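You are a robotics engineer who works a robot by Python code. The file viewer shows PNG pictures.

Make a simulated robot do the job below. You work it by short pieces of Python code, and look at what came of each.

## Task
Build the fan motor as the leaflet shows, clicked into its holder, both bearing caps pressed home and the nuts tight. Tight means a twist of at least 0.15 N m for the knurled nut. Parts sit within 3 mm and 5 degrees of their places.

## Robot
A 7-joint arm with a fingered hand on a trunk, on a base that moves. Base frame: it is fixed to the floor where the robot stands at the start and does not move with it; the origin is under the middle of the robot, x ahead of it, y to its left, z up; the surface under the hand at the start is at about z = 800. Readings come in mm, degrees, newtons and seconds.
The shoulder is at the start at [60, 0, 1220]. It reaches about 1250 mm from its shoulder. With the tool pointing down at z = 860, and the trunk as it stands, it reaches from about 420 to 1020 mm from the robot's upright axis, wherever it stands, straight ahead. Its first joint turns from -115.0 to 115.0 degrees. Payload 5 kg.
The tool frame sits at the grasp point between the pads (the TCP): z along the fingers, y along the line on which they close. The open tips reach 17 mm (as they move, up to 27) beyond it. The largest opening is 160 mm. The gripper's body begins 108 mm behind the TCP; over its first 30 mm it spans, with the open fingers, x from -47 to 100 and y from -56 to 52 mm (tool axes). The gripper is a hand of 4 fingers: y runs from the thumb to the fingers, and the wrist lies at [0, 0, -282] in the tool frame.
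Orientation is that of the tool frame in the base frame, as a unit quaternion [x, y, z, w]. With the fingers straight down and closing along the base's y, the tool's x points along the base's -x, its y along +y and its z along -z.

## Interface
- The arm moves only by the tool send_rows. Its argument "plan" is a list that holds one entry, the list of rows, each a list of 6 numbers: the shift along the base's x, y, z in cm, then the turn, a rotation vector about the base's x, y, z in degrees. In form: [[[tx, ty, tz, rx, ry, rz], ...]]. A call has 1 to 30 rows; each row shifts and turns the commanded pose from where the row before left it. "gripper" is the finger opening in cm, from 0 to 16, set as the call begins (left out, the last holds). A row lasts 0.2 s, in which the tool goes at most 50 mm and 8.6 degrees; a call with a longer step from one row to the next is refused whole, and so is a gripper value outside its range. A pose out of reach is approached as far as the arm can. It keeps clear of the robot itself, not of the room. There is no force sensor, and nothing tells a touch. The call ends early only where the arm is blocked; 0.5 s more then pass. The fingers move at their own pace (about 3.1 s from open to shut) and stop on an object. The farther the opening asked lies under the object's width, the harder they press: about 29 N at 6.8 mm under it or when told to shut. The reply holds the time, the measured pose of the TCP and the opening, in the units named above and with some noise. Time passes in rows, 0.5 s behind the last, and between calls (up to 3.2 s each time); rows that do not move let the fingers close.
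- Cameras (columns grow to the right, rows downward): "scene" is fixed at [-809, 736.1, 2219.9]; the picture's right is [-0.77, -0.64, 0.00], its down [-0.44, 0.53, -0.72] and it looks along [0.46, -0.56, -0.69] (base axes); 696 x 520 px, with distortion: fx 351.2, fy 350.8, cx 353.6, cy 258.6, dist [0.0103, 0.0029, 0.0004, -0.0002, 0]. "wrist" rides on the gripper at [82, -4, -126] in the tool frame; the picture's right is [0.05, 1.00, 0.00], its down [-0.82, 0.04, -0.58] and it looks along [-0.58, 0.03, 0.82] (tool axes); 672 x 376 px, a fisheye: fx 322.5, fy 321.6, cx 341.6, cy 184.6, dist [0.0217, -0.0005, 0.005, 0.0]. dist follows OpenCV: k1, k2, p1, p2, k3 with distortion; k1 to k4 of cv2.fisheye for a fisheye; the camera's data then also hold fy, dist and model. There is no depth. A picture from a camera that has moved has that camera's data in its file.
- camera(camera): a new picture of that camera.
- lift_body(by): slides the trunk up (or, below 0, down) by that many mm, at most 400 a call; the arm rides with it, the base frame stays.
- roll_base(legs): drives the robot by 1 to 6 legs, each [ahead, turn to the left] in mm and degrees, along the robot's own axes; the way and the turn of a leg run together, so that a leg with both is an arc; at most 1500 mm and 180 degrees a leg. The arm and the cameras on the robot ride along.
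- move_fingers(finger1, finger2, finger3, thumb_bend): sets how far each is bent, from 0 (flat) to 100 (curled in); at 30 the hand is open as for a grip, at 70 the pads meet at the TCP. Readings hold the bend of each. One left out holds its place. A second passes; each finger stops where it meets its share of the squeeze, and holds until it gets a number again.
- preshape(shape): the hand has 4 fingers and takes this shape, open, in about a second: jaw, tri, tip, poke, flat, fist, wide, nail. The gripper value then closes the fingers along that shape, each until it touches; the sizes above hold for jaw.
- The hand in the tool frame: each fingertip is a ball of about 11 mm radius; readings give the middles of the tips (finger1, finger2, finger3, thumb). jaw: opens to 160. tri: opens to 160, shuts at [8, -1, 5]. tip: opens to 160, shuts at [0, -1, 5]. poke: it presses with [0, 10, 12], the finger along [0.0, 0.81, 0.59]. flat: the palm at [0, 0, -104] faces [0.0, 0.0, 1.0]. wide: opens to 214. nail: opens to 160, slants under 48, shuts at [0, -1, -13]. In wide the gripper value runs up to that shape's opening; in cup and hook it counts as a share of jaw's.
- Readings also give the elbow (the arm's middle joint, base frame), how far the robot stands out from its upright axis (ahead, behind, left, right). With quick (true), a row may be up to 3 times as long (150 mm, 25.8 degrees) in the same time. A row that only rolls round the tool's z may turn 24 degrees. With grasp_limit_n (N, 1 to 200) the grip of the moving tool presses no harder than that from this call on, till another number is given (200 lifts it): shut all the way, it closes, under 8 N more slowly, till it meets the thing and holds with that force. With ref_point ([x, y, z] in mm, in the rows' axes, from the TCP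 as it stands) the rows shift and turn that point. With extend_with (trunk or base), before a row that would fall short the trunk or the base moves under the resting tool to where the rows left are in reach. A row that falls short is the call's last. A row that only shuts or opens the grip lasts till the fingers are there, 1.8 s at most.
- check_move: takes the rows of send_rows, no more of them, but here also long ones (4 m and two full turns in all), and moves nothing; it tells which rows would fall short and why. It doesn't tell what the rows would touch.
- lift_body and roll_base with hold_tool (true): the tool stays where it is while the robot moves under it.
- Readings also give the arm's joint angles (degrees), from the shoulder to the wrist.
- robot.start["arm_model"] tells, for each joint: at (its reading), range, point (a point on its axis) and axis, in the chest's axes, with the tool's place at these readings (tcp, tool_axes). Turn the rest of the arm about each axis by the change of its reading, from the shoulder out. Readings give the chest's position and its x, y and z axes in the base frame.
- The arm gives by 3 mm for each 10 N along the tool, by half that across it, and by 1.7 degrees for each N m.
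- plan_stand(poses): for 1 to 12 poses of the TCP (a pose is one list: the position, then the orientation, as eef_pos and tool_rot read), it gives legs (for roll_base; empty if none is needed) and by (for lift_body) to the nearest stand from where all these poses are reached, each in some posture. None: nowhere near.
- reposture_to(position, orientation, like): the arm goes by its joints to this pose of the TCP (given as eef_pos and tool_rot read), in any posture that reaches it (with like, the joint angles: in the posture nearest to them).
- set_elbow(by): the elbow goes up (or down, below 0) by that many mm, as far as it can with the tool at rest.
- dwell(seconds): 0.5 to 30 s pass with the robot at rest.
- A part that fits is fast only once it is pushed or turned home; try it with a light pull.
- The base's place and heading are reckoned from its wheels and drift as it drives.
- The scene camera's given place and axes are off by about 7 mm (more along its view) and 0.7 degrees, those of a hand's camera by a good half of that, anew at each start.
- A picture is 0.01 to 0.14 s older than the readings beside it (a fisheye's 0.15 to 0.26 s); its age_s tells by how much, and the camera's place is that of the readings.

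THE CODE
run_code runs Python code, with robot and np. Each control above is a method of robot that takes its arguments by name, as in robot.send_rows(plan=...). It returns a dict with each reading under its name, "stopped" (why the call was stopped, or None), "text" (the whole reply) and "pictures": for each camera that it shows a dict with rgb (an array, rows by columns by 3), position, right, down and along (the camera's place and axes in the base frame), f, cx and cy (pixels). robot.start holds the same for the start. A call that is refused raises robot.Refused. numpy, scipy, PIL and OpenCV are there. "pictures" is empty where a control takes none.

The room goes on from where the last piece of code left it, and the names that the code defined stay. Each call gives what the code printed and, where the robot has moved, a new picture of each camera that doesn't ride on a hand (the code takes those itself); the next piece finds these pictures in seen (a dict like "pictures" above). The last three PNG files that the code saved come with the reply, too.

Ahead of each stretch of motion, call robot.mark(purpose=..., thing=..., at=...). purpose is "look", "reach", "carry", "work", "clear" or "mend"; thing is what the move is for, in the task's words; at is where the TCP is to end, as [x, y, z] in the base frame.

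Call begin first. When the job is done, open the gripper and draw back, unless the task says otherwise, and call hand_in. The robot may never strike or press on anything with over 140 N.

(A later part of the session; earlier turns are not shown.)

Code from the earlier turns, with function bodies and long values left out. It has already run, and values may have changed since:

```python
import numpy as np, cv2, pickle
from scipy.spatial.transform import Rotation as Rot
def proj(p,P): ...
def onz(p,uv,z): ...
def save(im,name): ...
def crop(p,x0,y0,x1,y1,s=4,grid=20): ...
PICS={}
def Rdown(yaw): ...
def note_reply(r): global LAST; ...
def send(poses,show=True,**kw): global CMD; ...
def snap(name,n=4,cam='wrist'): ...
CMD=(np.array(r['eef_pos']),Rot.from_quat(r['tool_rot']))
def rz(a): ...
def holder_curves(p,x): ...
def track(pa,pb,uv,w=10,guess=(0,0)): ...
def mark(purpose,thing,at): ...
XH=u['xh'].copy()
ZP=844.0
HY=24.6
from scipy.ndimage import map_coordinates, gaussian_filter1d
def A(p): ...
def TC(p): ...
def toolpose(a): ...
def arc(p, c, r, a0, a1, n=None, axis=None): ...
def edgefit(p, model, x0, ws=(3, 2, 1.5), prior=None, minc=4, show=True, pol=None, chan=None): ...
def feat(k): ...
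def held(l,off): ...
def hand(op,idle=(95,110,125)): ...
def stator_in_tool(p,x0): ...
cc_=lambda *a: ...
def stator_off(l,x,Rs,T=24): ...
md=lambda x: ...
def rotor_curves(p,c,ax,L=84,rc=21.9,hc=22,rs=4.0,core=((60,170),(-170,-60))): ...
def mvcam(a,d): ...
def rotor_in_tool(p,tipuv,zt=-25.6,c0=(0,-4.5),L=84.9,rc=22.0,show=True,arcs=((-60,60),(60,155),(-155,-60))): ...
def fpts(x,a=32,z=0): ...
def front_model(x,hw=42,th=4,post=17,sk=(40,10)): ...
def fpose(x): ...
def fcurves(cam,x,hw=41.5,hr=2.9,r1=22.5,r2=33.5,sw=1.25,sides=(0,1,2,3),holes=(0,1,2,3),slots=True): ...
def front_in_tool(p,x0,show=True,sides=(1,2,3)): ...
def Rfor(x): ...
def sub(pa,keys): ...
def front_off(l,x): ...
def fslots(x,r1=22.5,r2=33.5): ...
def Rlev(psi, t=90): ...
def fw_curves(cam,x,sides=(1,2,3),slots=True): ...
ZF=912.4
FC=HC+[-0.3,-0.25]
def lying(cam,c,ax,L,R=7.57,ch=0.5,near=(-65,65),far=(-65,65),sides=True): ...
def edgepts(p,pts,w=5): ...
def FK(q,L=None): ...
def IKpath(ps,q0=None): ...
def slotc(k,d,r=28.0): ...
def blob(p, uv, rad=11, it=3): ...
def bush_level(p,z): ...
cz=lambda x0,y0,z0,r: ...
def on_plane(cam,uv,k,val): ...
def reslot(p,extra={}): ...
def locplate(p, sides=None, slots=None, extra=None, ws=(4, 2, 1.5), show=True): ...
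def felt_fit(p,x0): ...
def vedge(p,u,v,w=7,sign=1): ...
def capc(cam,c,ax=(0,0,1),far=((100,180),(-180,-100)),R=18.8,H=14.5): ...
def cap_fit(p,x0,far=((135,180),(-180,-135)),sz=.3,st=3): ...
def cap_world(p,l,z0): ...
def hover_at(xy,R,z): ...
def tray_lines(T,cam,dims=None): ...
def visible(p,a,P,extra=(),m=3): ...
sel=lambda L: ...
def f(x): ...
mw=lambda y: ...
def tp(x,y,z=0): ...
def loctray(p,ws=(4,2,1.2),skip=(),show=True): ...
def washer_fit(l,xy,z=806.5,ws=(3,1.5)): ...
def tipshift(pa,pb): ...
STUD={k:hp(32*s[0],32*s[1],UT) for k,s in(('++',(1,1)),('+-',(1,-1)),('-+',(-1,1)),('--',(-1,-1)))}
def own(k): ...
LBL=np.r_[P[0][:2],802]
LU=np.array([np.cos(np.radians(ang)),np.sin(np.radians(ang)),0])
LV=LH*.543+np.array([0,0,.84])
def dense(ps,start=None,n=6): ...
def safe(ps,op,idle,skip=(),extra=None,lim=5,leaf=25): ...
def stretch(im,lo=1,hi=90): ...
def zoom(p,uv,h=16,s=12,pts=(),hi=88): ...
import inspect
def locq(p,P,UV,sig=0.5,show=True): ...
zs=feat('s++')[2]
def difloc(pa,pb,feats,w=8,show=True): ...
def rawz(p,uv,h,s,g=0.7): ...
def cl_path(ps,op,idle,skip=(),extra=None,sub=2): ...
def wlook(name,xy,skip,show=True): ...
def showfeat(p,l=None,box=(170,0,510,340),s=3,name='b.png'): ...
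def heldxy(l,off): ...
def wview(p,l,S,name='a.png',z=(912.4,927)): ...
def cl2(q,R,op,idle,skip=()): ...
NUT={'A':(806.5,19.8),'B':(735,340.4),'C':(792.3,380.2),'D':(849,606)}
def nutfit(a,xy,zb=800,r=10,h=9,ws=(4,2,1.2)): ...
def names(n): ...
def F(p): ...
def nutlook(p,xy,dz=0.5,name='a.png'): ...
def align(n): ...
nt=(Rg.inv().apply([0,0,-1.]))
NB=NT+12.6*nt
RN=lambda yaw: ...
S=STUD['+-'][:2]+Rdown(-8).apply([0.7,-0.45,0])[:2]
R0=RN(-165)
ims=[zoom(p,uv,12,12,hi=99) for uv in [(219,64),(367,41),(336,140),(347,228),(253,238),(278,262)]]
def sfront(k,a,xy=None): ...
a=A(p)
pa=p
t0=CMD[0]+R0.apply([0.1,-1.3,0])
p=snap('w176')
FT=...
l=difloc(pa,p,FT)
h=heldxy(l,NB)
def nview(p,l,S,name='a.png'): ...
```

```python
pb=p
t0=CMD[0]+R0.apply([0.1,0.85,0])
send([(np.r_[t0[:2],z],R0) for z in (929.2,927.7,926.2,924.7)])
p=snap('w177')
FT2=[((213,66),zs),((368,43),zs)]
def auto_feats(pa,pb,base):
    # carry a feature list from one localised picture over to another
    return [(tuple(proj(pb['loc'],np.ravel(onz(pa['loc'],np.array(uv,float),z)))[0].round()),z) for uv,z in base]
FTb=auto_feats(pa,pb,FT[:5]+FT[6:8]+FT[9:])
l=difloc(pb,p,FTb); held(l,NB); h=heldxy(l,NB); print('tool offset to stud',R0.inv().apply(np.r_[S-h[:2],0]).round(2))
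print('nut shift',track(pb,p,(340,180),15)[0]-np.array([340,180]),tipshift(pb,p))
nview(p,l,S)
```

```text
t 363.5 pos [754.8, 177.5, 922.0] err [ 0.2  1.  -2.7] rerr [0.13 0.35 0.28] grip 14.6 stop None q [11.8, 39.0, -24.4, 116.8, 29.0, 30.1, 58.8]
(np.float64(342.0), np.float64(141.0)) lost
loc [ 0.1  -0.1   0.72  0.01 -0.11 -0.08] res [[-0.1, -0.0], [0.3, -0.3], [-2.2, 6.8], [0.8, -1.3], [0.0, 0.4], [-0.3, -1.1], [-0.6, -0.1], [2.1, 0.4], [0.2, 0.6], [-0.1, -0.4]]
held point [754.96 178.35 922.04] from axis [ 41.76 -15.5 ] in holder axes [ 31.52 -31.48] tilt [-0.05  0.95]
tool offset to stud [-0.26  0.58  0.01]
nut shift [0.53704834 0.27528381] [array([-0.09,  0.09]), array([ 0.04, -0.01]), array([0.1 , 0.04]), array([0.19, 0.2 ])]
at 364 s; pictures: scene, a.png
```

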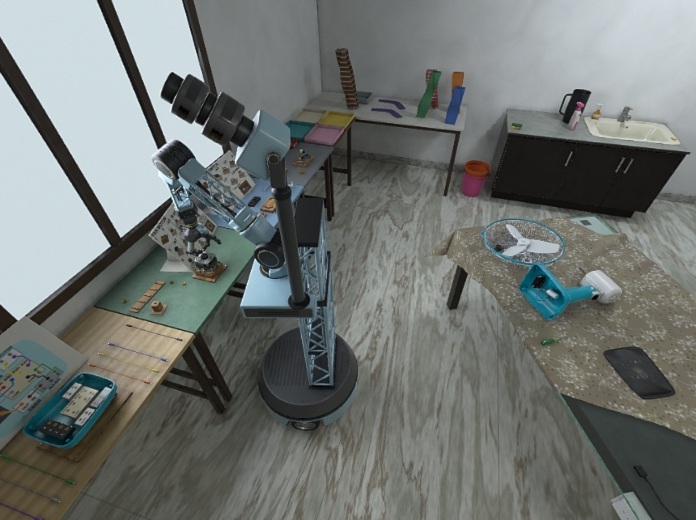

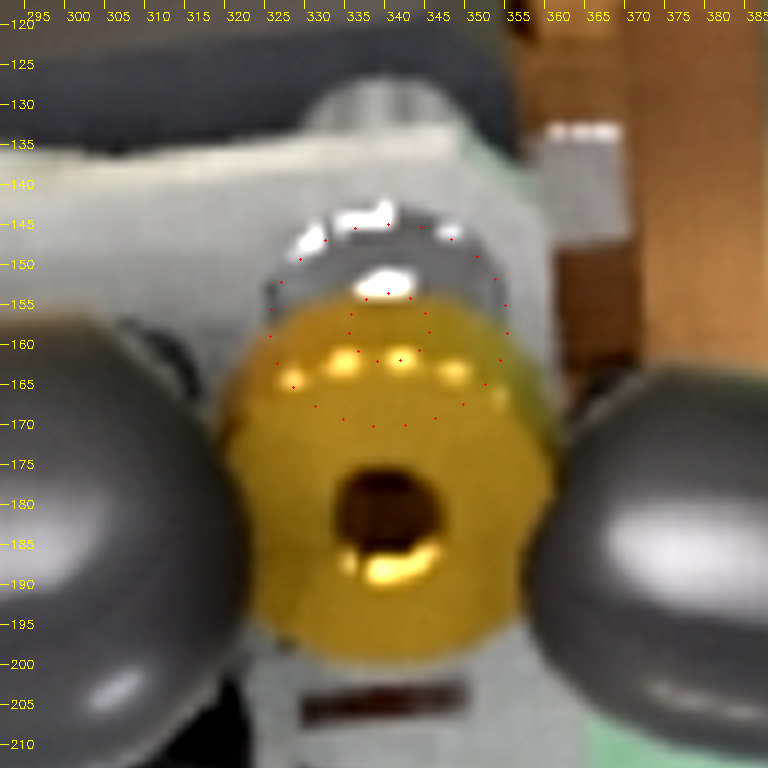

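```python
NUTS_ON={}   # stud -> top height of a nut that sits there
def model_edges(cam):
    L=[]; c=np.r_[FC,ZF]; hc=np.r_[XH[:2],0]
    for k in range(4):
        n=rz(HY+90*k)@np.array([1.,0,0])
        if (cam-c)@n<42: L.append(np.array([c+rz(HY+90*k)@np.array([42.2,s,0]) for s in np.linspace(-34,34,24)]))
        for d in(-18,0,18):
            u=rz(HY+90*k+d)@np.array([0,1.,0]); mid=c+rz(HY+90*k+d)@np.array([28,0,0]); dv=cam-mid
            for s in(-1,1):
                if s*(u@dv)>-0.12*dv[2]: L.append(np.array([c+rz(HY+90*k+d)@np.array([rr,s*1.4,0]) for rr in np.linspace(25,31.5,4)]))
        n=rz(XH[2]+90*k)@np.array([1.,0,0]); o=(cam-hc)@n-XH[3]
        if o<-2 or o>25: L.append(np.array([hc+rz(XH[2]+90*k)@np.array([XH[3],s,XH[13] if o<0 else 800]) for s in np.linspace(-65,65,26)]))
    return L
def unocc(p,a,P,held_r=13):
    t=TC(p); gw=p['reply']['grip_width']; Hs=hand(gw,(100,125)); Hs=np.vstack([Hs[Hs[:,2]>-100],[0,0,-6,held_r]])
    uvh=proj(t,Hs[:,:3]); rad=Hs[:,3]/np.linalg.norm(Hs[:,:3]-t['position'],axis=1)*325+4
    q=proj(a,P); v=(q[:,0]>6)&(q[:,0]<666)&(q[:,1]>6)&(q[:,1]<365)&(np.linalg.norm(q[:,None]-uvh[None],axis=2)>rad[None]).all(1)
    d=a['position']-P; d=d/d[:,2:3]
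    for i in np.nonzero(v)[0]:
        zz=np.arange(P[i,2]+2,980,2.); X=P[i]+d[i]*(zz-P[i,2])[:,None]; r=np.hypot(*(X[:,:2]-FC).T)
        loc_=np.abs((X[:,:2]-FC)@rz(HY)[:2,:2]).max(1)
        hit=(r<6)|((r<20.5)&(zz<930))
        if P[i,2]<900: hit|=((loc_<45)&(zz<915))|((loc_<55)&(zz<850))
        for k,s in STUD.items():
            rs=np.hypot(*(X[:,:2]-s[:2]).T); hit|=(rs<4)&(zz<928)&(zz>912)
            if k in NUTS_ON: hit|=(rs<12)&(zz<NUTS_ON[k]+1)&(zz>912)
        if hit.any(): v[i]=False
    return v
def locall(p,show=True,view=None,search=True):
    a=A(p); e,Rt=toolpose(a); L=[]
    for P in model_edges(a['position']):
        v=unocc(p,a,P)
        if v.sum()>=(4 if len(P)==4 else 3): L.append(P[v])
    def back(d):
        D=Rot.from_rotvec(d[3:],degrees=True).as_matrix(); return [(P-e-d[:3])@D+e for P in L]
    d0=np.zeros(6)
    if search:
        g=np.sqrt(p['rgb'].astype(np.float32)*255); gm=np.sqrt(sum(np.hypot(*np.gradient(gaussian_filter1d(gaussian_filter1d(g[...,c],.8,0),.8,1)))**2 for c in range(3))/3)
        PP=np.vstack(L)
        best=max(((map_coordinates(np.minimum(gm,10),(proj(a,PP-[dx,dy,dz])-.5).T[::-1],order=1).mean(),dx,dy,dz) for dx in np.arange(-3,3.1,.75) for dy in np.arange(-3,3.1,.75) for dz in np.arange(-2,5.1,1.)))
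        d0[:3]=best[1:]
    d=edgefit(a,back,d0,ws=(2.5,1.6,1.2),prior=lambda d:np.r_[d[:3]/2.5,d[3:]/.2],minc=2,show=show,chan=[1,0,0])
    l=p['loc']=mvcam(a,d); p['curves']=L
    if view:
        box=(170,0,510,300); im=stretch(crop(p,*box,3,0),1,97).copy()
        for c in L:
            for u in proj(l,c): cv2.circle(im,(int((u[0]-box[0])*3),int((u[1]-box[1])*3)),1,(255,0,0),-1)
        save(im,view)
    return l
for nm in ('w175','w176','w177'):
    l=locall(PICS[nm],view='b.png'); held(l,NB); print(nm,'cmd',PICS[nm]['cmd'][0].round(1),'tcp',toolpose(l)[0].round(1),proj(l,sfront('+-',l,S)).round(1))
```

```text
fit [ 1.86 -0.3   0.31  0.04  0.04 -0.13] sd [0.48 0.25 0.22 0.1  0.19 0.07] used 68/79 rms 0.27
held point [756.43 176.74 941.93] from axis [ 43.24 -17.11] in holder axes [ 32.19 -33.55] tilt [-0.08  1.01]
w175 cmd [754.6 176.  944.8] tcp [755.9 176.  943.7] [[336.1 136.5]]
fit [-0.26 -0.84  3.43  0.84 -0.49 -0.21] sd [0.47 0.43 0.25 0.19 0.21 0.08] used 66/79 rms 0.33
held point [755.   178.64 928.72] from axis [ 41.81 -15.21] in holder axes [ 31.68 -31.23] tilt [-0.54  0.22]
w176 cmd [754.3 177.2 929.7] tcp [754.4 177.9 930.5] [[341.  147.5]]
fit [ 1.22  0.39 -0.45  0.18 -0.13 -0.17] sd [0.41 0.31 0.26 0.15 0.19 0.08] used 63/79 rms 0.34
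held point [756.08 178.84 920.87] from axis [ 42.89 -15.  ] in holder axes [ 32.75 -31.5 ] tilt [-0.07  0.78]
w177 cmd [754.6 176.5 924.7] tcp [755.5 178.1 922.7] [[340.8 157. ]]
at 364 s; pictures: b.png
```

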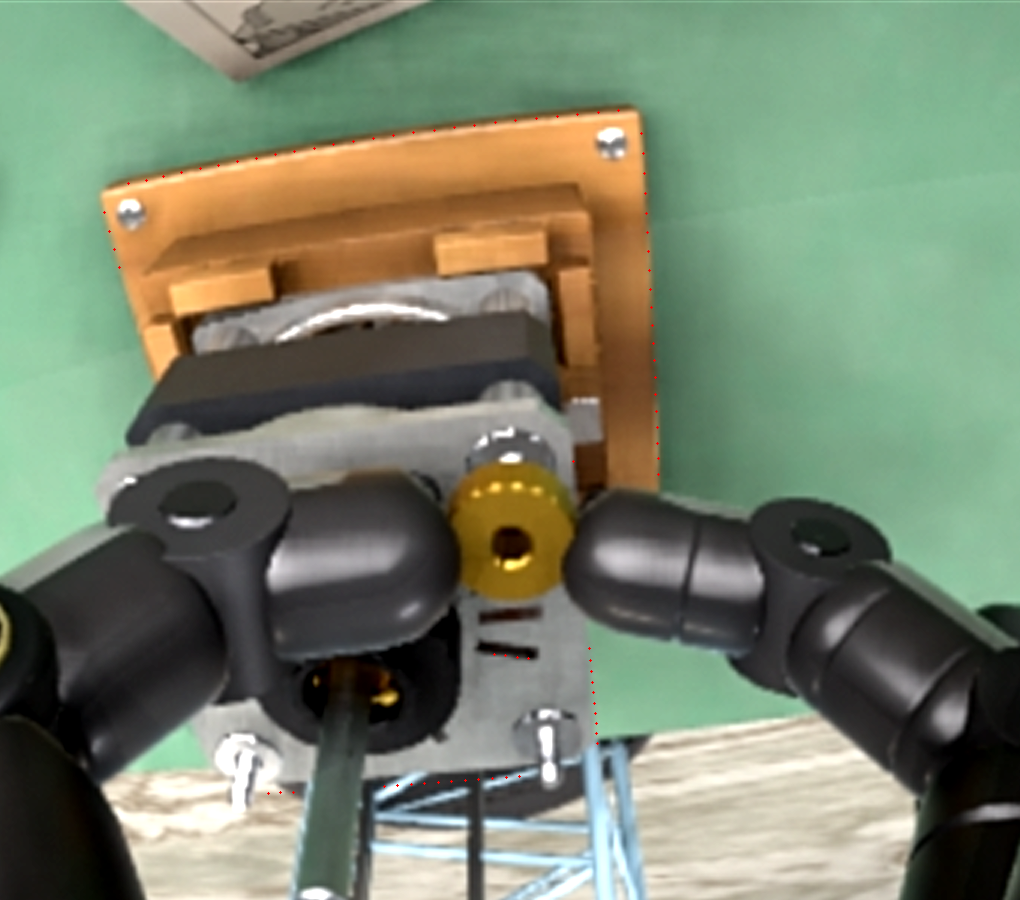

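```python
def shifts(pa,pb,pts,guess=(0,0)):
    out=[]
    for u,w in pts:
        try: out.append((track(pa,pb,u,w,guess)[0]-np.array(u)).round(2).tolist())
        except Exception: out.append(None)
    return out
pc=p
send([(np.r_[CMD[0][:2],z],R0) for z in (923.2,921.9,920.7)])
p=snap('w178')
SC=[((344,134),9),((364,138),9),((340,213),10),((352,240),9),((373,48),9),((213,71),9)]
print('176->177',shifts(pb,pc,[((344,130),9),((364,135),9),((340,207),10),((352,234),9),((372,45),9),((214,68),9)],(0,4)))
print('177->178',shifts(pc,p,SC,(0,3)))
print('nut',shifts(pc,p,[((340,180),15)]),tipshift(pc,p))
save(np.hstack([zoom(pc,(340,165),48,5,hi=99),zoom(p,(340,165),48,5,hi=99)]),'a.png')
```

```text
t 364.6 pos [754.4, 177.5, 918.7] err [-0.2  1.  -2. ] rerr [0.15 0.24 0.29] grip 14.6 stop None q [12.1, 39.3, -24.1, 116.8, 29.3, 29.7, 58.6]
176->177 [[-1.02, 3.86], [0.39, 3.33], [-0.79, 5.65], [-0.62, 5.86], None, [-2.62, 1.99]]
177->178 [[0.27, 3.9], [1.26, 2.93], None, [0.33, 6.78], [0.83, 1.04], [-2.36, 2.04]]
nut [[0.11, 0.1]] [array([0.17, 0.06]), array([0.11, 0.03]), array([0.09, 0.06]), array([0.1 , 0.14])]
at 365 s; pictures: scene, a.png
```

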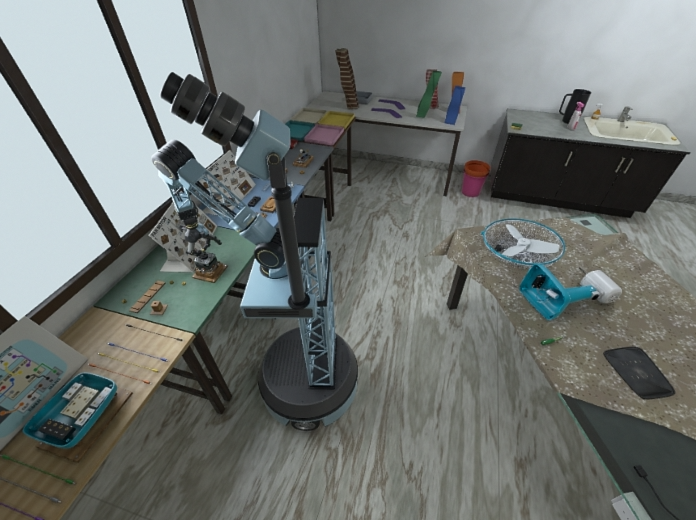

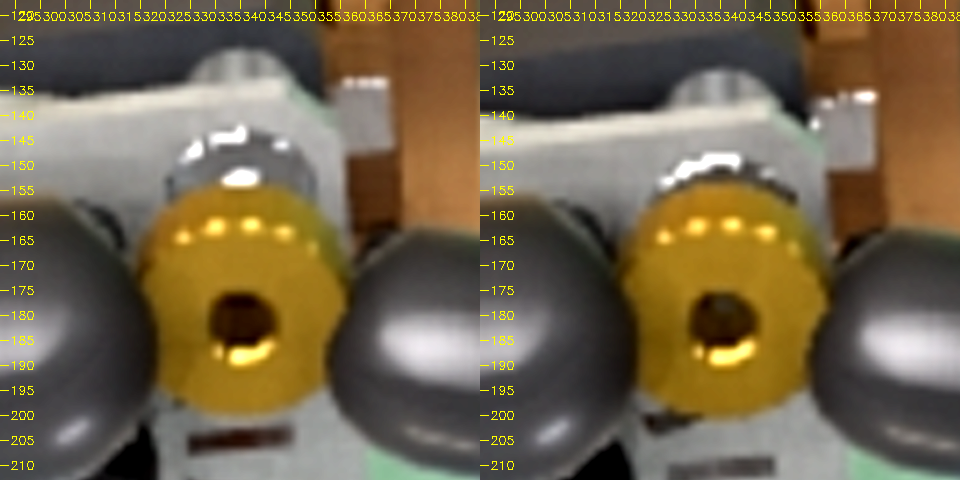

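```python
pd=p
send([(np.r_[CMD[0][:2],z],R0) for z in (919.4,918.2,917.2)])
p=snap('w179')
SC=[((344,138),9),((364,141),9),((340,216),12),((352,246),9),((374,49),9),((211,73),9)]
print('178->179',shifts(pd,p,SC,(0,3)))
print('nut',shifts(pd,p,[((340,180),15)]),tipshift(pd,p))
save(np.hstack([zoom(pd,(340,165),48,5,hi=99),zoom(p,(340,165),48,5,hi=99)]),'a.png')
```

```text
t 365.5 pos [754.2, 177.4, 915.8] err [-0.4  0.9 -1.4] rerr [0.15 0.24 0.29] grip 14.6 stop None q [12.3, 39.5, -23.8, 116.9, 29.5, 29.4, 58.4]
178->179 [[-0.52, 1.07], [-0.48, 0.77], [-0.62, 2.16], [-0.3, 2.17], None, [-1.51, 0.23]]
nut [[0.19, 1.49]] [array([0.46, 0.25]), array([0.6 , 0.03]), array([ 0.99, -0.18]), array([ 0.92, -0.03])]
at 365 s; pictures: scene, a.png
```

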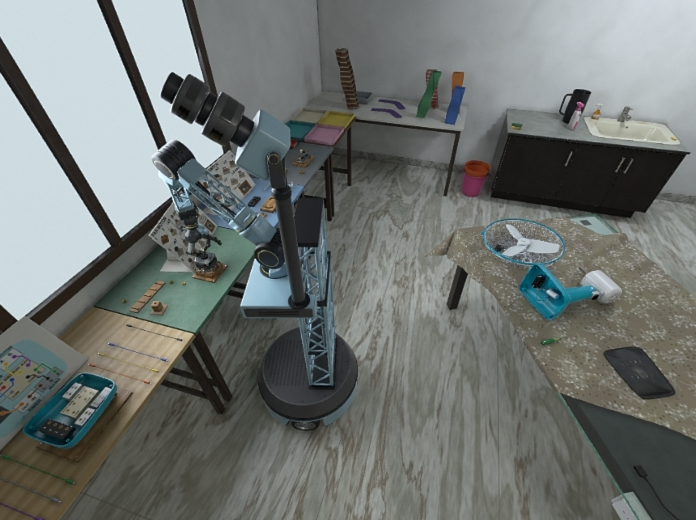

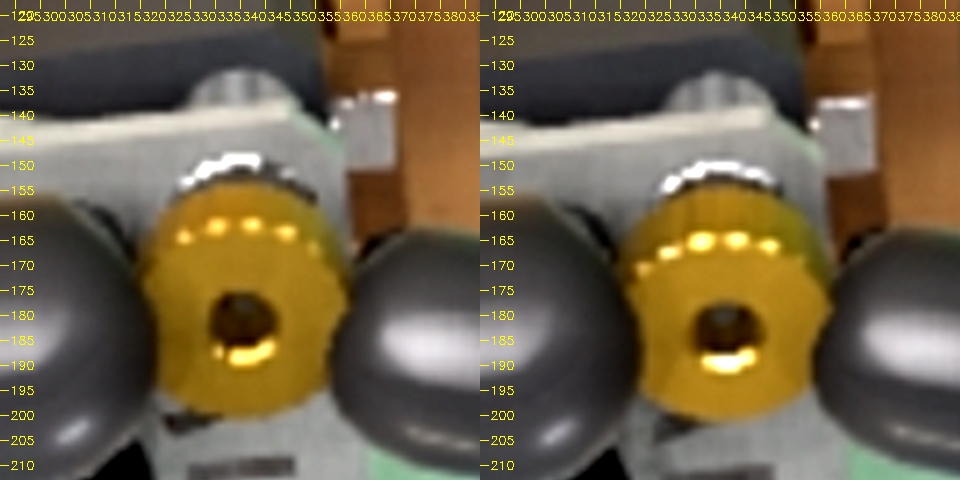

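```python
pe=p
mark('work','knurled nut',CMD[0])
NC=np.array([0.7,-0.4,-6.])
c0=CMD[0]+CMD[1].apply(NC)
al=align(nt).as_rotvec()
ps=[]
for i,y in enumerate(np.linspace(-165,-240,11)[1:]):
    R=Rdown(y)*Rot.from_rotvec(al*(1-(i+1)/10)); ps.append((c0-R.apply(NC),R))
safe(ps,19,(95,110),skip=('stud%d'%own('+-'),'fplate','coil'),lim=2)
send(ps)
p=snap('w180'); print(LAST['fingertips'])
print('nut',shifts(pe,p,[((340,183),15)]),tipshift(pe,p))
save(np.hstack([zoom(pe,(340,165),48,5,hi=99),zoom(p,(340,165),48,5,hi=99)]),'a.png'); showfeat(p)
```

```text
10 rows [(4.3, 'fcap'), (7.7, 'stud3'), (7.8, 'stud0'), (10.5, 'fseat'), (17.6, 'shaft')]
t 367.8 pos [753.8, 180.2, 916.4] err [-0.7  2.7 -0.8] rerr [0.   0.   0.16] grip 15.0 stop None q [-0.1, 44.9, -40.2, 116.8, 49.5, 36.9, 116.7]
[[29.8, 108.3, -2.0], [0.6, 16.7, -11.4], [-29.7, 97.3, 3.8], [0.3, -20.5, -14.5]]
Traceback (most recent call last):
  File "code299", line 13, in <module>
    print('nut',shifts(pe,p,[((340,183),15)]),tipshift(pe,p))
                                              ~~~~~~~~^^^^^^
  File "code220", line 4, in tipshift
    def tipshift(pa,pb): return [ (track(pa,pb,u,w)[0]-u).round(2) for u,w in(((302,186),12),((240,170),14),((378,190),12),((445,180),14))]
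                                   ~~~~~^^^^^^^^^^^
cv2.error: OpenCV(4.12.0) /io/opencv/modules/video/src/ecc.cpp:589: error: (-7:Iterations do not converge) The algorithm stopped before its convergence. The correlation is going to be minimized. Images may be uncorrelated or non-overlapped in function 'findTransformECC'
at 368 s; pictures: scene
```

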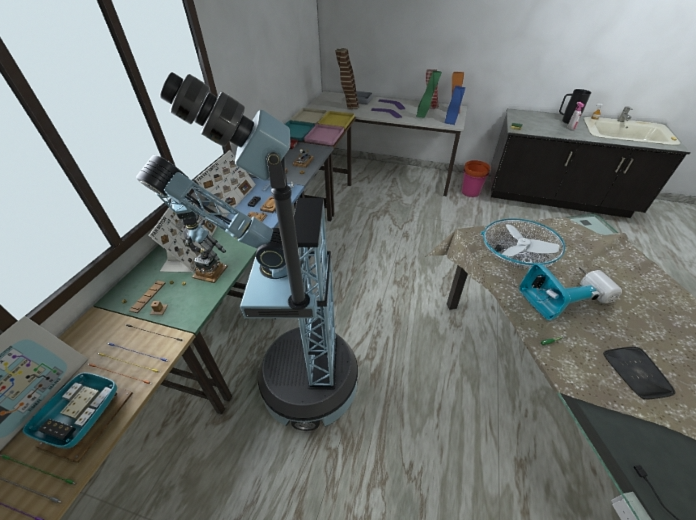

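```python
save(np.hstack([zoom(pe,(340,165),48,5,hi=99),zoom(p,(340,165),48,5,hi=99)]),'a.png'); showfeat(p)
print(LAST['text'][:700])
```

```text
t: 367.8
eef_pos: [753.8, 180.2, 916.4]
tool_rot: [0.867, -0.499, 0.0, 0.0]
grip_width: 15.0
shape: nail
bend: [15.0, 72.0, 24.0, 57.0]
fingertips: [[29.8, 108.3, -2.0], [0.6, 16.7, -11.4], [-29.7, 97.3, 3.8], [0.3, -20.5, -14.5]]
joint angles: [-0.1, 44.9, -40.2, 116.8, 49.5, 36.9, 116.7]
elbow: [490.6, 317.7, 1550.7]
joints allow a turn about the tool's z of: [70.0, -360.0]
trunk travel left (down, up): [-575.0, 415.0]
robot x, y, heading: [139.4, 44.9, 40.5]
stands out: [639.0, 310.0, 350.0, 412.0]
chest position: [137.8, 49.8, 1219.0]
chest axes: [[0.7554, 0.6553, 0.0], [-0.6553, 0.7554, -0.0003], [-0.0002, 0.0002, 1.0]]
at 368 s; pictures: a.png, b.png
```

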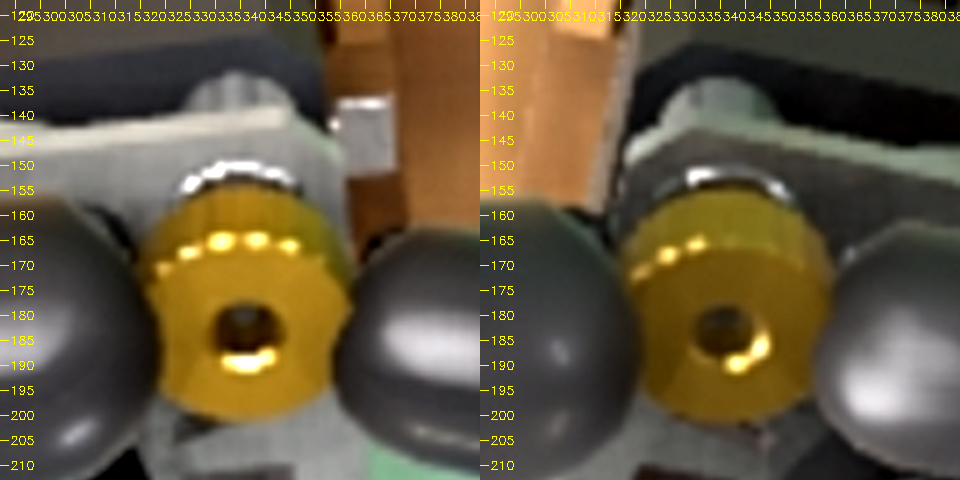

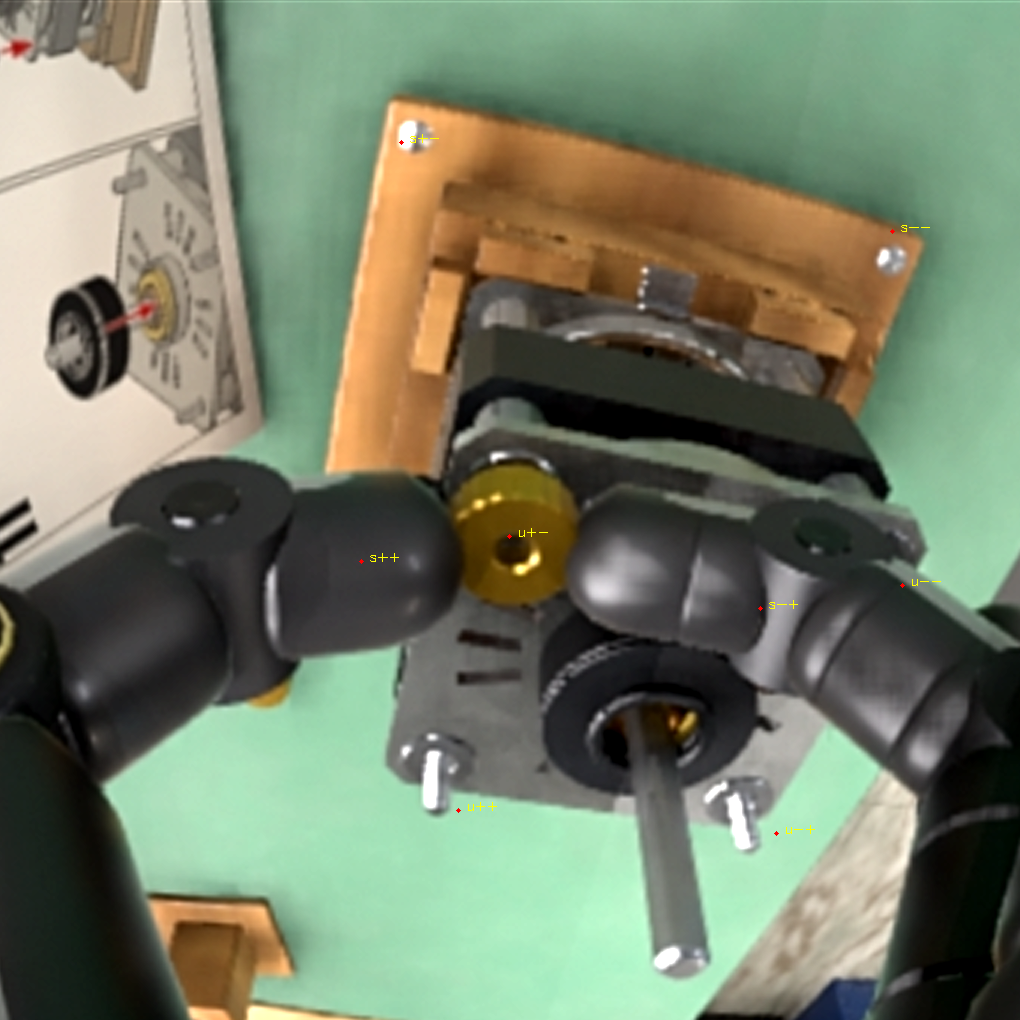

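```python
p=snap('w181'); a=A(p)
print(p['age_s'],PICS['w180']['age_s'],shifts(PICS['w180'],p,[((308,45),9),((467,86),9),((315,262),9)]))
im=stretch(crop(p,0,0,672,376,2,0),1,99).copy()
PT=[feat(k) for k in ['s++','s-+','s+-','s--','u++','u+-','u--','u-+']]+[np.r_[NUT[k],812.6] for k in 'BCD']+[LBL,LBL+100*LU,LBL+50*LV]+[np.r_[670,515,807]+rz(40+90*i)@np.array([33,33,0]) for i in range(4)]
for u in proj(a,np.array(PT)): cv2.circle(im,(int(u[0]*2),int(u[1]*2)),3,(255,0,0),-1)
save(im,'a.png')
```

```text
0.242 0.242 [[0.03, 0.05], [-0.0, 0.01], [-0.0, -0.01]]
at 368 s; pictures: a.png
```

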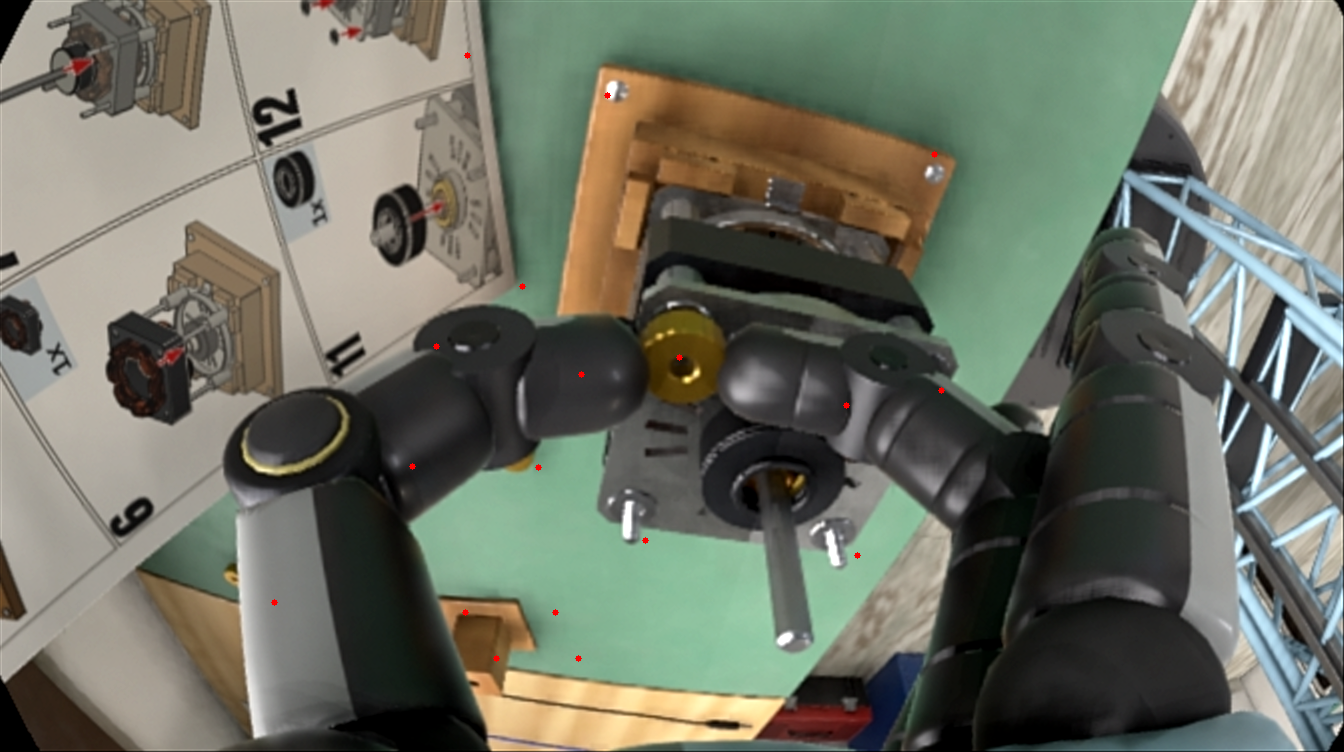

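```python
q=CMD[0].copy(); print(q)
ps=[(q,Rdown(-240))]+[(q,Rdown(y)) for y in (-224,-202,-180,-166,-165)]
safe(ps,27,(110,125),skip=('stud%d'%own('+-'),'fplate','coil'),lim=2)
send(ps,gripper=2.6)
p=snap('w182'); print(LAST['fingertips'])
save(np.hstack([zoom(pe,(340,165),48,5,hi=99),zoom(p,(340,165),48,5,hi=99)]),'a.png')
```

```text
[754.47953928 177.53470691 917.1919549 ]
6 rows [(4.1, 'fcap'), (4.4, 'stud3'), (4.9, 'stud0'), (10.1, 'fseat'), (17.5, 'shaft')]
t 370.2 pos [753.5, 178.1, 917.1] err [-1.   0.6 -0.1] rerr [ 0.13 -0.1   0.4 ] grip 25.9 stop None q [13.2, 39.4, -23.1, 116.9, 30.4, 29.4, 57.0]
[[29.7, 124.5, -14.7], [0.1, 24.0, -10.5], [-29.9, 124.4, -14.1], [-0.8, -26.0, -13.8]]
at 370 s; pictures: scene, a.png
```

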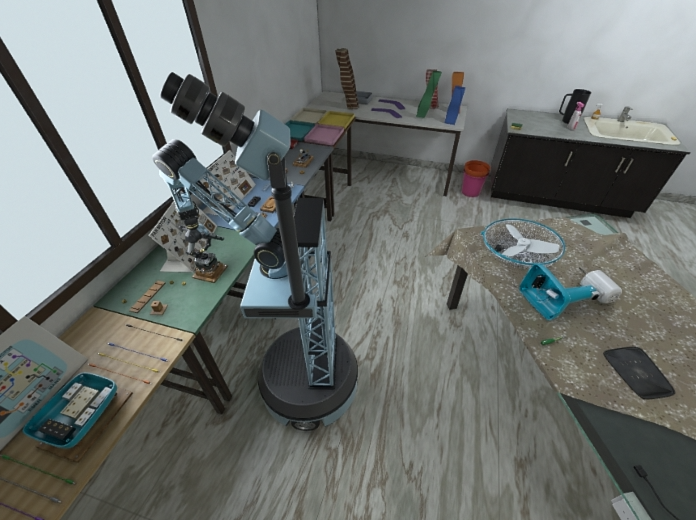

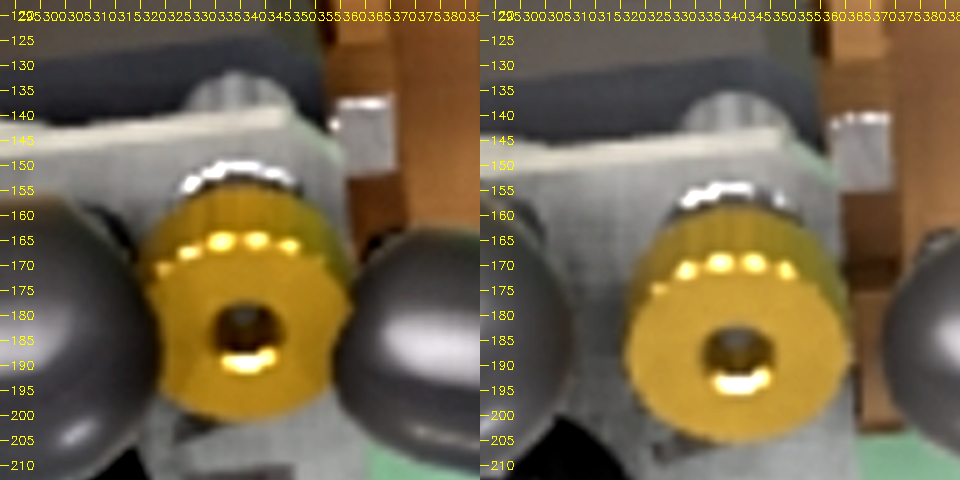

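```python
def stroke(q,y0,y1,N=10,back=True,n=4,op=2.6):
    ys=np.linspace(y0,y1,n+1)
    r1=send([(q,Rdown(y)) for y in ys],gripper=0,grasp_limit_n=N,show=False); g=LAST['grip_width']; e1=np.array(LAST['eef_pos'])-q
    if LAST['stopped']: print('STOP',LAST['stopped']); return False
    if back:
        send([(q,Rdown(y)) for y in list(ys[::-1])+[y0]],gripper=op,show=False)
        if LAST['stopped']: print('STOP',LAST['stopped']); return False
    print('t',LAST['t'],'grip',g,'err',e1.round(1),end=' | '); return True
def relnut(pa,pb,un,refs):
    sn=shifts(pa,pb,[(un,16)])[0]; sr=shifts(pa,pb,refs,tuple(sn) if sn else (0,0)); print('nut',sn,'refs',sr); return sn,sr
p0=p
REF=[((318,148),9),((346,141),9),((340,220),12)]
for i in range(4):
    if not stroke(q,-165,-241): break
    p=snap('n1_%d'%i,n=3); relnut(p0,p,(342,188),REF)
save(np.hstack([zoom(p0,(340,175),48,5,hi=99),zoom(p,(340,175),48,5,hi=99)]),'a.png')
```

```text
t 374.8 grip 13.9 err [-0.6  1.7 -1.2] | nut [-0.67, -1.03] refs [[1.89, 0.08], [-1.07, -0.55], [3.7, -0.73]]
t 379.5 grip 13.9 err [ 1.   1.5 -1.8] | nut [0.6, -1.04] refs [[-0.81, -0.41], [0.3, -0.48], [0.46, -0.52]]
t 384.3 grip 14.4 err [-0.7  2.  -2.2] | nut [1.82, -1.26] refs [[0.73, -0.62], [1.97, -0.61], [1.78, -0.85]]
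t 389.2 grip 14.3 err [-1.2  1.8 -2.1] | nut [0.95, -2.44] refs [[0.11, -1.29], [0.53, -1.53], [1.43, -1.29]]
at 389 s; pictures: scene, a.png
```

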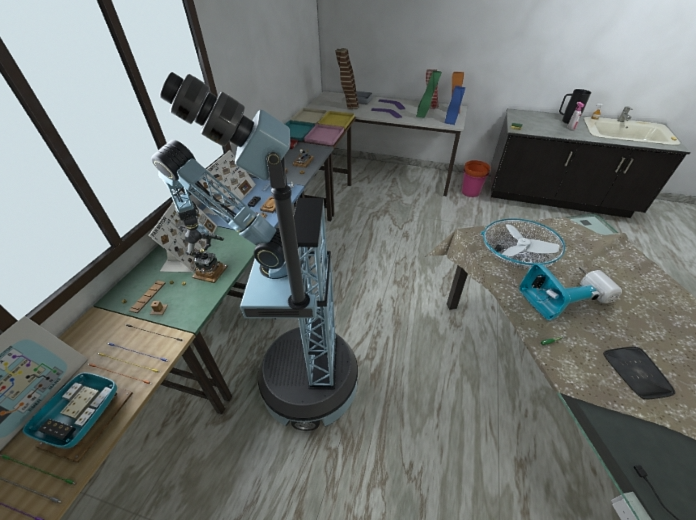

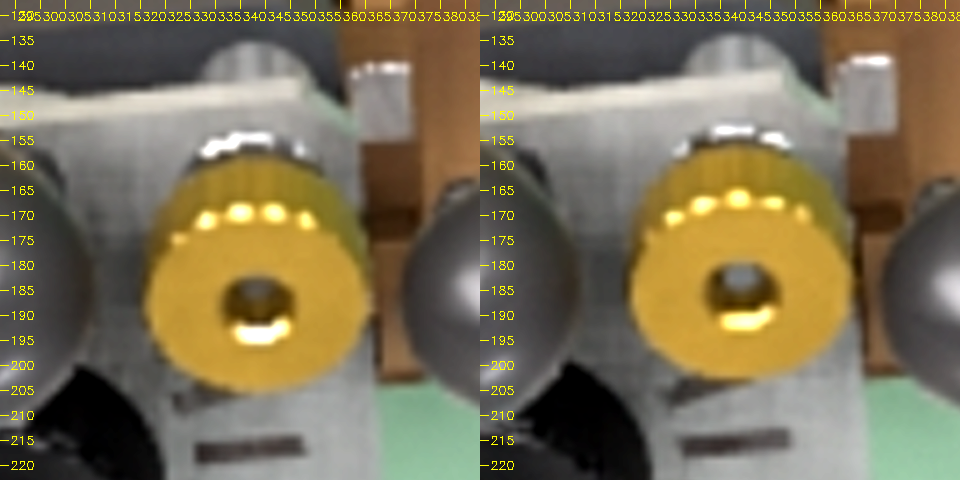

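```python
print(CMD[0].round(2), CMD[1].as_euler('xyz',degrees=True).round(1), q.round(2))
print(LAST['text'][:420]); print(list(PICS)[-6:])
```

```text
[754.48 177.53 917.19] [180.   0.  15.] [754.48 177.53 917.19]
t: 389.2
eef_pos: [755.2, 179.1, 914.9]
tool_rot: [0.991, 0.136, 0.001, 0.002]
grip_width: 25.6
shape: nail
bend: [1.0, 69.0, 1.0, 54.0]
fingertips: [[29.9, 125.4, -15.2], [-0.3, 23.6, -10.8], [-30.0, 125.9, -14.0], [-0.3, -25.9, -13.9]]
joint angles: [12.4, 39.6, -23.9, 116.8, 31.1, 29.7, 56.5]
elbow: [498.0, 238.7, 1581.3]
joints allow a turn about the tool's z of: [140.0, -310.0]
trunk travel left (down, up): [-57
['w181', 'w182', 'n1_0', 'n1_1', 'n1_2', 'n1_3']
at 389 s; pictures: none, as the robot has not moved
```

```python
def sunk(pa,pb,un,refs):
    sn=shifts(pa,pb,[(un,13)],(0,-1.5))[0]
    sr=[s for s in shifts(pa,pb,refs) if s is not None]
    if sn is None or not sr: return None
    return round((np.mean([s[1] for s in sr])-sn[1])/1.25,2)
print([sunk(p0,PICS['n1_%d'%i],(342,193),REF[1:]) for i in range(4)])
prev=PICS['n1_3']; tot=sunk(p0,prev,(342,193),REF[1:]); un=np.array([343,191.]); rf=[np.array([346.5,139.5]),np.array([341.5,218.7])]
def step_measure(prev,p,un,rf):
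    sn=shifts(prev,p,[(tuple(np.round(un).astype(int)),13)])[0]
    sr=shifts(prev,p,[(tuple(np.round(r).astype(int)),w) for r,w in zip(rf,(9,12))])
    if sn is None or any(s is None for s in sr): return None,un,rf
    return (np.mean([s[1] for s in sr])-sn[1])/1.25,un+sn,[r+s for r,s in zip(rf,sr)]
for i in range(4,16):
    q=q+[0,0,-0.2]
    ys=np.linspace(-165,-241,5)
    send([(q,Rdown(y)) for y in ys],gripper=0,grasp_limit_n=10,show=False); g=LAST['grip_width']
    if LAST['stopped']: print('STOP',LAST['stopped']); break
    send([(q,Rdown(y)) for y in list(ys[::-1])+[-165]],gripper=2.6,show=False)
    if LAST['stopped']: print('STOP',LAST['stopped']); break
    p=snap('n1_%d'%i,n=3); d,un,rf=step_measure(prev,p,un,rf); prev=p
    if d is None: print('lost'); break
    tot+=d; print(i,'t',LAST['t'],'grip',g,'step %.2f total %.2f'%(d,tot),un.round(1))
save(np.hstack([zoom(p0,(340,175),48,5,hi=99),zoom(p,(340,175),48,5,hi=99)]),'a.png')
```

```text
[np.float64(0.3), np.float64(0.44), np.float64(0.46), np.float64(0.82)]
4 t 393.8 grip 14.4 step -0.00 total 0.82 [341.9 191.9]
5 t 398.1 grip 14.7 step 0.02 total 0.84 [342.5 191.4]
6 t 402.5 grip 14.9 step 0.35 total 1.19 [342.2 191.6]
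7 t 406.9 grip 13.8 step 0.03 total 1.22 [341.2 192.4]
8 t 411.7 grip 13.4 step 0.04 total 1.26 [344. 192.]
9 t 416.1 grip 14.0 step 0.18 total 1.44 [343.4 192.3]
10 t 420.7 grip 13.7 step 0.08 total 1.52 [342.4 191.5]
11 t 425.6 grip 14.9 step 0.17 total 1.69 [344.2 192.7]
12 t 430.2 grip 13.8 step 0.29 total 1.98 [343.1 191.4]
13 t 434.5 grip 14.7 step -0.10 total 1.88 [340.7 191.7]
14 t 439.1 grip 14.6 step 0.22 total 2.11 [342.5 192.8]
15 t 443.9 grip 14.8 step 0.19 total 2.30 [343.5 191.5]
at 444 s; pictures: scene, a.png
```

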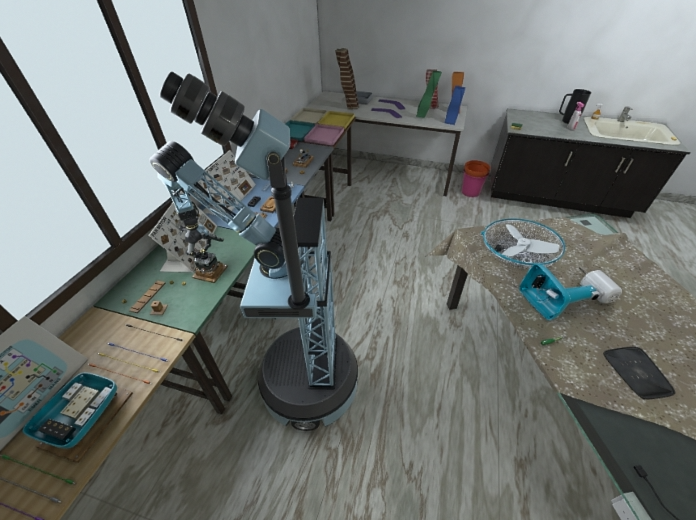

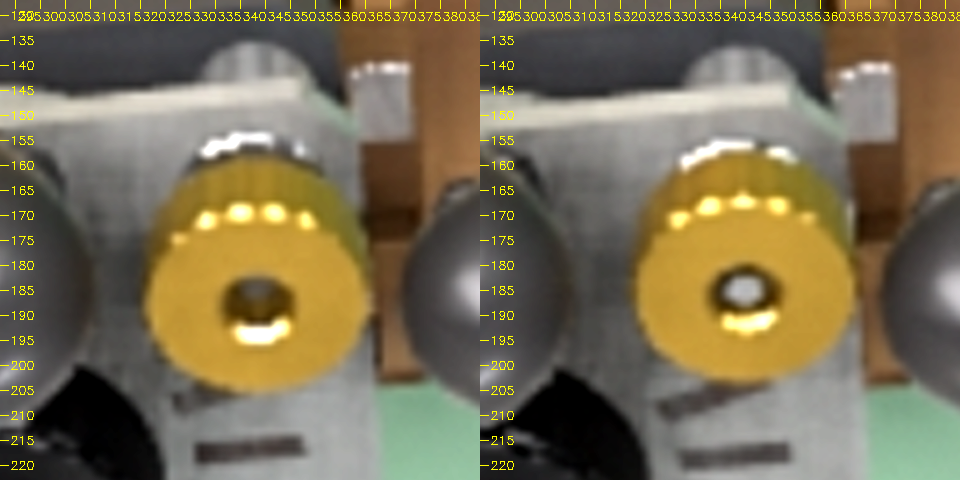

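```python
def nut_top(p,z=-13.,x0=(0,0),a0=75,a1=285,r=10.1):
    t=TC(p)
    m=lambda y:[arc(t,[y[0],y[1],z],r,a0,a1,40)]
    u=proj(t,np.array([x0[0],x0[1],z-4*0]))[0]; X0,Y0=int(u[0])-32,int(u[1])-36; c=p['rgb'][Y0:Y0+68,X0:X0+64].astype(float)
    mk=(c[...,0]>c[...,2]*1.8+8)&(c[...,1]>0.62*c[...,0]); yy,xx=np.nonzero(mk)
    y0=np.ravel(onz(t,np.array([xx.mean()+X0+.5,yy.mean()+Y0+.5]),z+4))[:2]
    y=edgefit(t,m,y0,ws=(3,1.6,1.2),chan=[.3,.3,-.9],minc=2,show=False)
    return np.r_[y,z],t
def knurl(p,c,t,N=20):
    an=np.radians(np.linspace(-55,55,111)); g=p['rgb'][...,0].astype(float)+p['rgb'][...,1]
    out=[]
    for dzs,rr in (((-.3,0,.4),9.9),((2.5,3.5,4.5,5.5,6.5),10.)):
        s=np.mean([map_coordinates(g,(proj(t,np.stack([c[0]+rr*np.cos(an),c[1]+rr*np.sin(an),0*an+c[2]+dz],1))-.5).T[::-1],order=1) for dz in dzs],0)
        s=(s-gaussian_filter1d(s,9))*np.hanning(len(s)); out.append(s)
    return an,out
for nm in ['w182']+['n1_%d'%i for i in range(16)]:
    pp=PICS[nm]; c,t=nut_top(pp); an,(s,s2)=knurl(pp,c,t)
    amp={N:(s*np.exp(-1j*N*an)).sum() for N in range(14,30)}; Nb=max(amp,key=lambda N:abs(amp[N]))
    sr=shifts(p0,pp,REF[1:]); v=proj(t,c)[0]
    print(nm,c[:2].round(2),'h',round((v[1]-np.mean([s_[1] for s_ in sr])-187.5)/1.25,2),'N',Nb,'phase',round(-np.degrees(np.angle(amp[20]))/20%18,1))
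```

```text
w182 [-0.16  0.82] h -0.41 N 20 phase 7.7
n1_0 [0.26 0.41] h -0.53 N 19 phase 9.5
n1_1 [0.42 1.05] h -0.85 N 20 phase 13.9
n1_2 [0.92 1.85] h -1.34 N 20 phase 13.8
n1_3 [1.48 1.17] h -1.69 N 20 phase 14.6
n1_4 [0.98 0.7 ] h -1.68 N 14 phase 13.8
n1_5 [0.42 0.93] h 2.22 N 20 phase 7.0
n1_6 [0.86 0.68] h -1.67 N 19 phase 13.4
n1_7 [0.44 0.28] h -1.7 N 19 phase 14.9
n1_8 [0.96 1.84] h -2.1 N 21 phase 15.6
n1_9 [0.64 1.59] h -2.05 N 20 phase 12.6
n1_10 [0.84 0.62] h -1.92 N 20 phase 9.7
n1_11 [0.39 1.94] h -2.29 N 20 phase 15.7
n1_12 [1.19 1.38] h -2.76 N 20 phase 14.8
n1_13 [0.99 0.12] h -2.7 N 19 phase 13.0
n1_14 [0.31 1.11] h -2.7 N 20 phase 14.7
n1_15 [1.17 1.65] h -3.15 N 20 phase 15.0
at 444 s; pictures: none, as the robot has not moved
```

```python
def nut_h(pref,pp,refs,v0=187.5):
    t=TC(pp); best=None
    for x0 in ((0.5,1.0),):
        m=lambda y:[arc(t,[y[0],y[1],-13.],10.1,75,285,40)]
        g=np.sqrt(pp['rgb'].astype(np.float32)*255)@np.array([.3,.3,-.9]); gm=np.hypot(*np.gradient(gaussian_filter1d(gaussian_filter1d(g,.8,0),.8,1)))
        y0=max(((map_coordinates(gm,(proj(t,m((x,y))[0])-.5).T[::-1],order=1).mean(),x,y) for x in np.arange(-4,4.1,.5) for y in np.arange(-3,4.1,.5)))[1:]
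        y=edgefit(t,m,np.array(y0),ws=(1.6,1.2),chan=[.3,.3,-.9],minc=2,show=False)
    v=proj(t,np.r_[y,-13.])[0]; sr=[s for s in shifts(pref,pp,refs) if s is not None]
    return round((v[1]-np.mean([s[1] for s in sr])-v0)/1.25,2),y.round(1)
HH=[nut_h(p0,PICS['n1_%d'%i],REF[1:])[0] for i in range(16)]; print(HH)
def cycle(q,y0,y1,N,name,endpic=False,n=4,op=2.6):
    ys=np.linspace(y0,y1,n+1)
    send([(q,Rdown(y)) for y in list(ys)+([y1] if endpic else [])],gripper=0,grasp_limit_n=N,show=False)
    info=(LAST['grip_width'],round((Rot.from_quat(LAST['tool_rot'])*Rdown(y1).inv()).as_rotvec(degrees=True)[2],2),LAST['fingertips'][1],LAST['fingertips'][3])
    assert not LAST['stopped'],LAST['stopped']
    if endpic: snap(name+'e',n=3)
    send([(q,Rdown(y)) for y in list(ys[::-1])+[y0]],gripper=op,show=False)
    assert not LAST['stopped'],LAST['stopped']
    return snap(name,n=3),info
for i in range(16,26):
    q=np.r_[q[:2],max(q[2]-0.17,914.0)]
    p,info=cycle(q,-165,-241,10,'n1_%d'%i)
    h,xy=nut_h(p0,p,REF[1:]); HH.append(h); print(i,LAST['t'],h,xy,info)
    if len(HH)>20 and np.mean(HH[-2:])>np.mean(HH[-5:-3])-0.15: break
save(np.hstack([zoom(PICS['n1_15'],(340,175),48,5,hi=99),zoom(p,(340,175),48,5,hi=99)]),'a.png')
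```

```text
[np.float64(-0.53), np.float64(-0.82), np.float64(-1.35), np.float64(-1.68), np.float64(-1.68), np.float64(2.2), np.float64(-1.76), np.float64(-1.71), np.float64(-2.08), np.float64(-2.04), np.float64(-1.97), np.float64(-2.33), np.float64(-2.74), np.float64(-2.77), np.float64(-2.67), np.float64(-3.15)]
16 448.3 -3.04 [0.7 0.9] (13.8, np.float64(-0.34), [-0.4, 16.5, -11.9], [0.3, -19.9, -14.2])
17 453.0 -2.7 [0.2 1.7] (15.2, np.float64(-0.34), [0.4, 16.8, -12.1], [0.9, -20.2, -15.0])
18 457.6 -2.63 [-0.1  1. ] (13.8, np.float64(0.07), [0.1, 16.9, -11.5], [0.9, -19.2, -13.5])
19 462.4 -3.36 [1.  1.4] (12.2, np.float64(0.07), [0.4, 15.2, -11.3], [-0.3, -19.5, -15.5])
20 467.0 -3.15 [0.2 1.1] (13.7, np.float64(-0.08), [0.4, 17.5, -11.6], [0.1, -19.6, -14.7])
21 471.8 -3.17 [0.4 0.7] (9.6, np.float64(-0.08), [0.4, 12.3, -12.9], [-0.6, -16.8, -14.8])
22 476.6 -3.37 [0.6 1.4] (10.2, np.float64(-0.08), [0.0, 13.3, -12.6], [-0.3, -17.3, -14.8])
23 481.1 -2.9 [-0.6 -0. ] (14.9, np.float64(-0.08), [0.1, 16.8, -12.2], [-0.2, -21.1, -14.1])
at 481 s; pictures: scene, a.png
```

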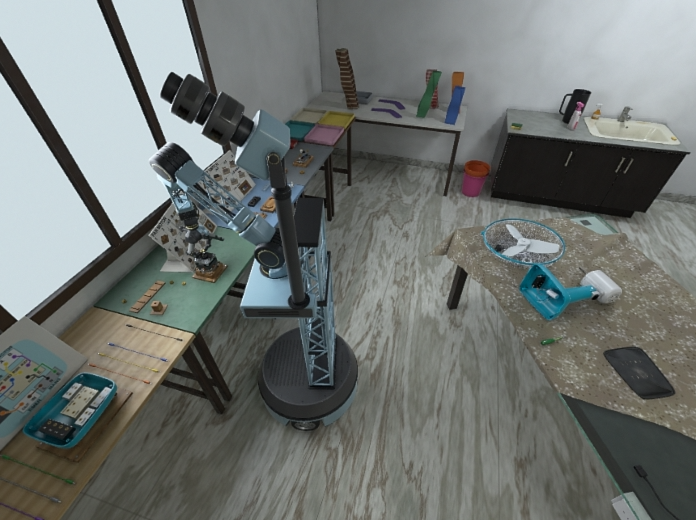

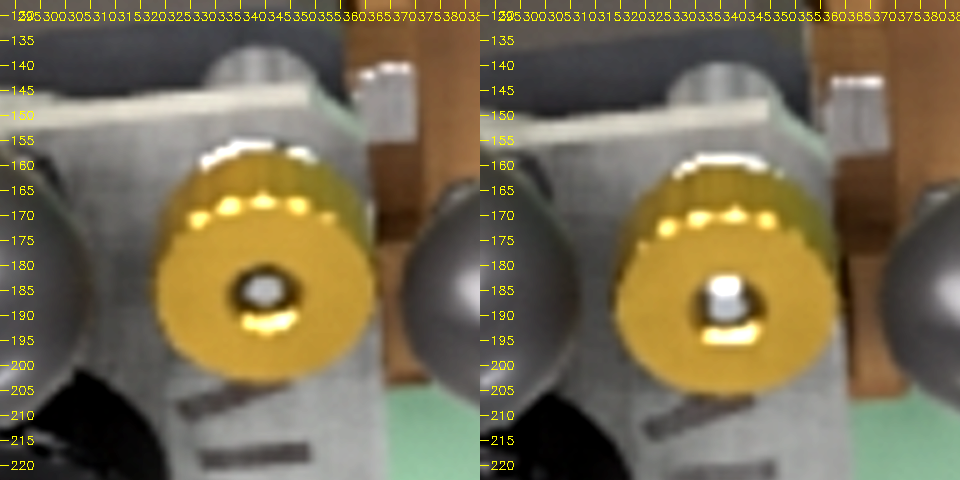

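```python
q=q+Rdown(-200).apply([0,0.5,0])
send([(q,Rdown(-165))]*3,gripper=0,grasp_limit_n=22)
g0=snap('t1_0',n=3); print(LAST['fingertips'])
send([(q,Rdown(y)) for y in (-169.5,-174,-174)])
g1=snap('t1_1',n=3); print(LAST['fingertips'])
save(np.hstack([zoom(g0,(340,175),40,6,hi=99),zoom(g1,(340,175),40,6,hi=99)]),'a.png')
```

```text
t 482.8 pos [754.9, 178.2, 911.5] err [ 0.6  1.1 -2.5] rerr [0.   0.   0.29] grip 12.4 stop None q [10.8, 40.7, -26.2, 116.8, 34.7, 30.3, 53.4]
[[30.0, 104.2, -1.0], [-0.5, 16.1, -12.4], [-29.8, 102.7, 0.8], [0.6, -19.1, -15.2]]
t 483.6 pos [753.2, 178.0, 911.9] err [-1.1  0.9 -2.1] rerr [0.23 0.01 0.54] grip 12.0 stop None q [8.5, 41.4, -29.1, 116.9, 38.2, 31.4, 59.4]
[[29.9, 95.6, 5.0], [-0.5, 16.1, -12.4], [-30.4, 96.0, 4.1], [0.6, -19.1, -15.2]]
at 484 s; pictures: scene, a.png
```

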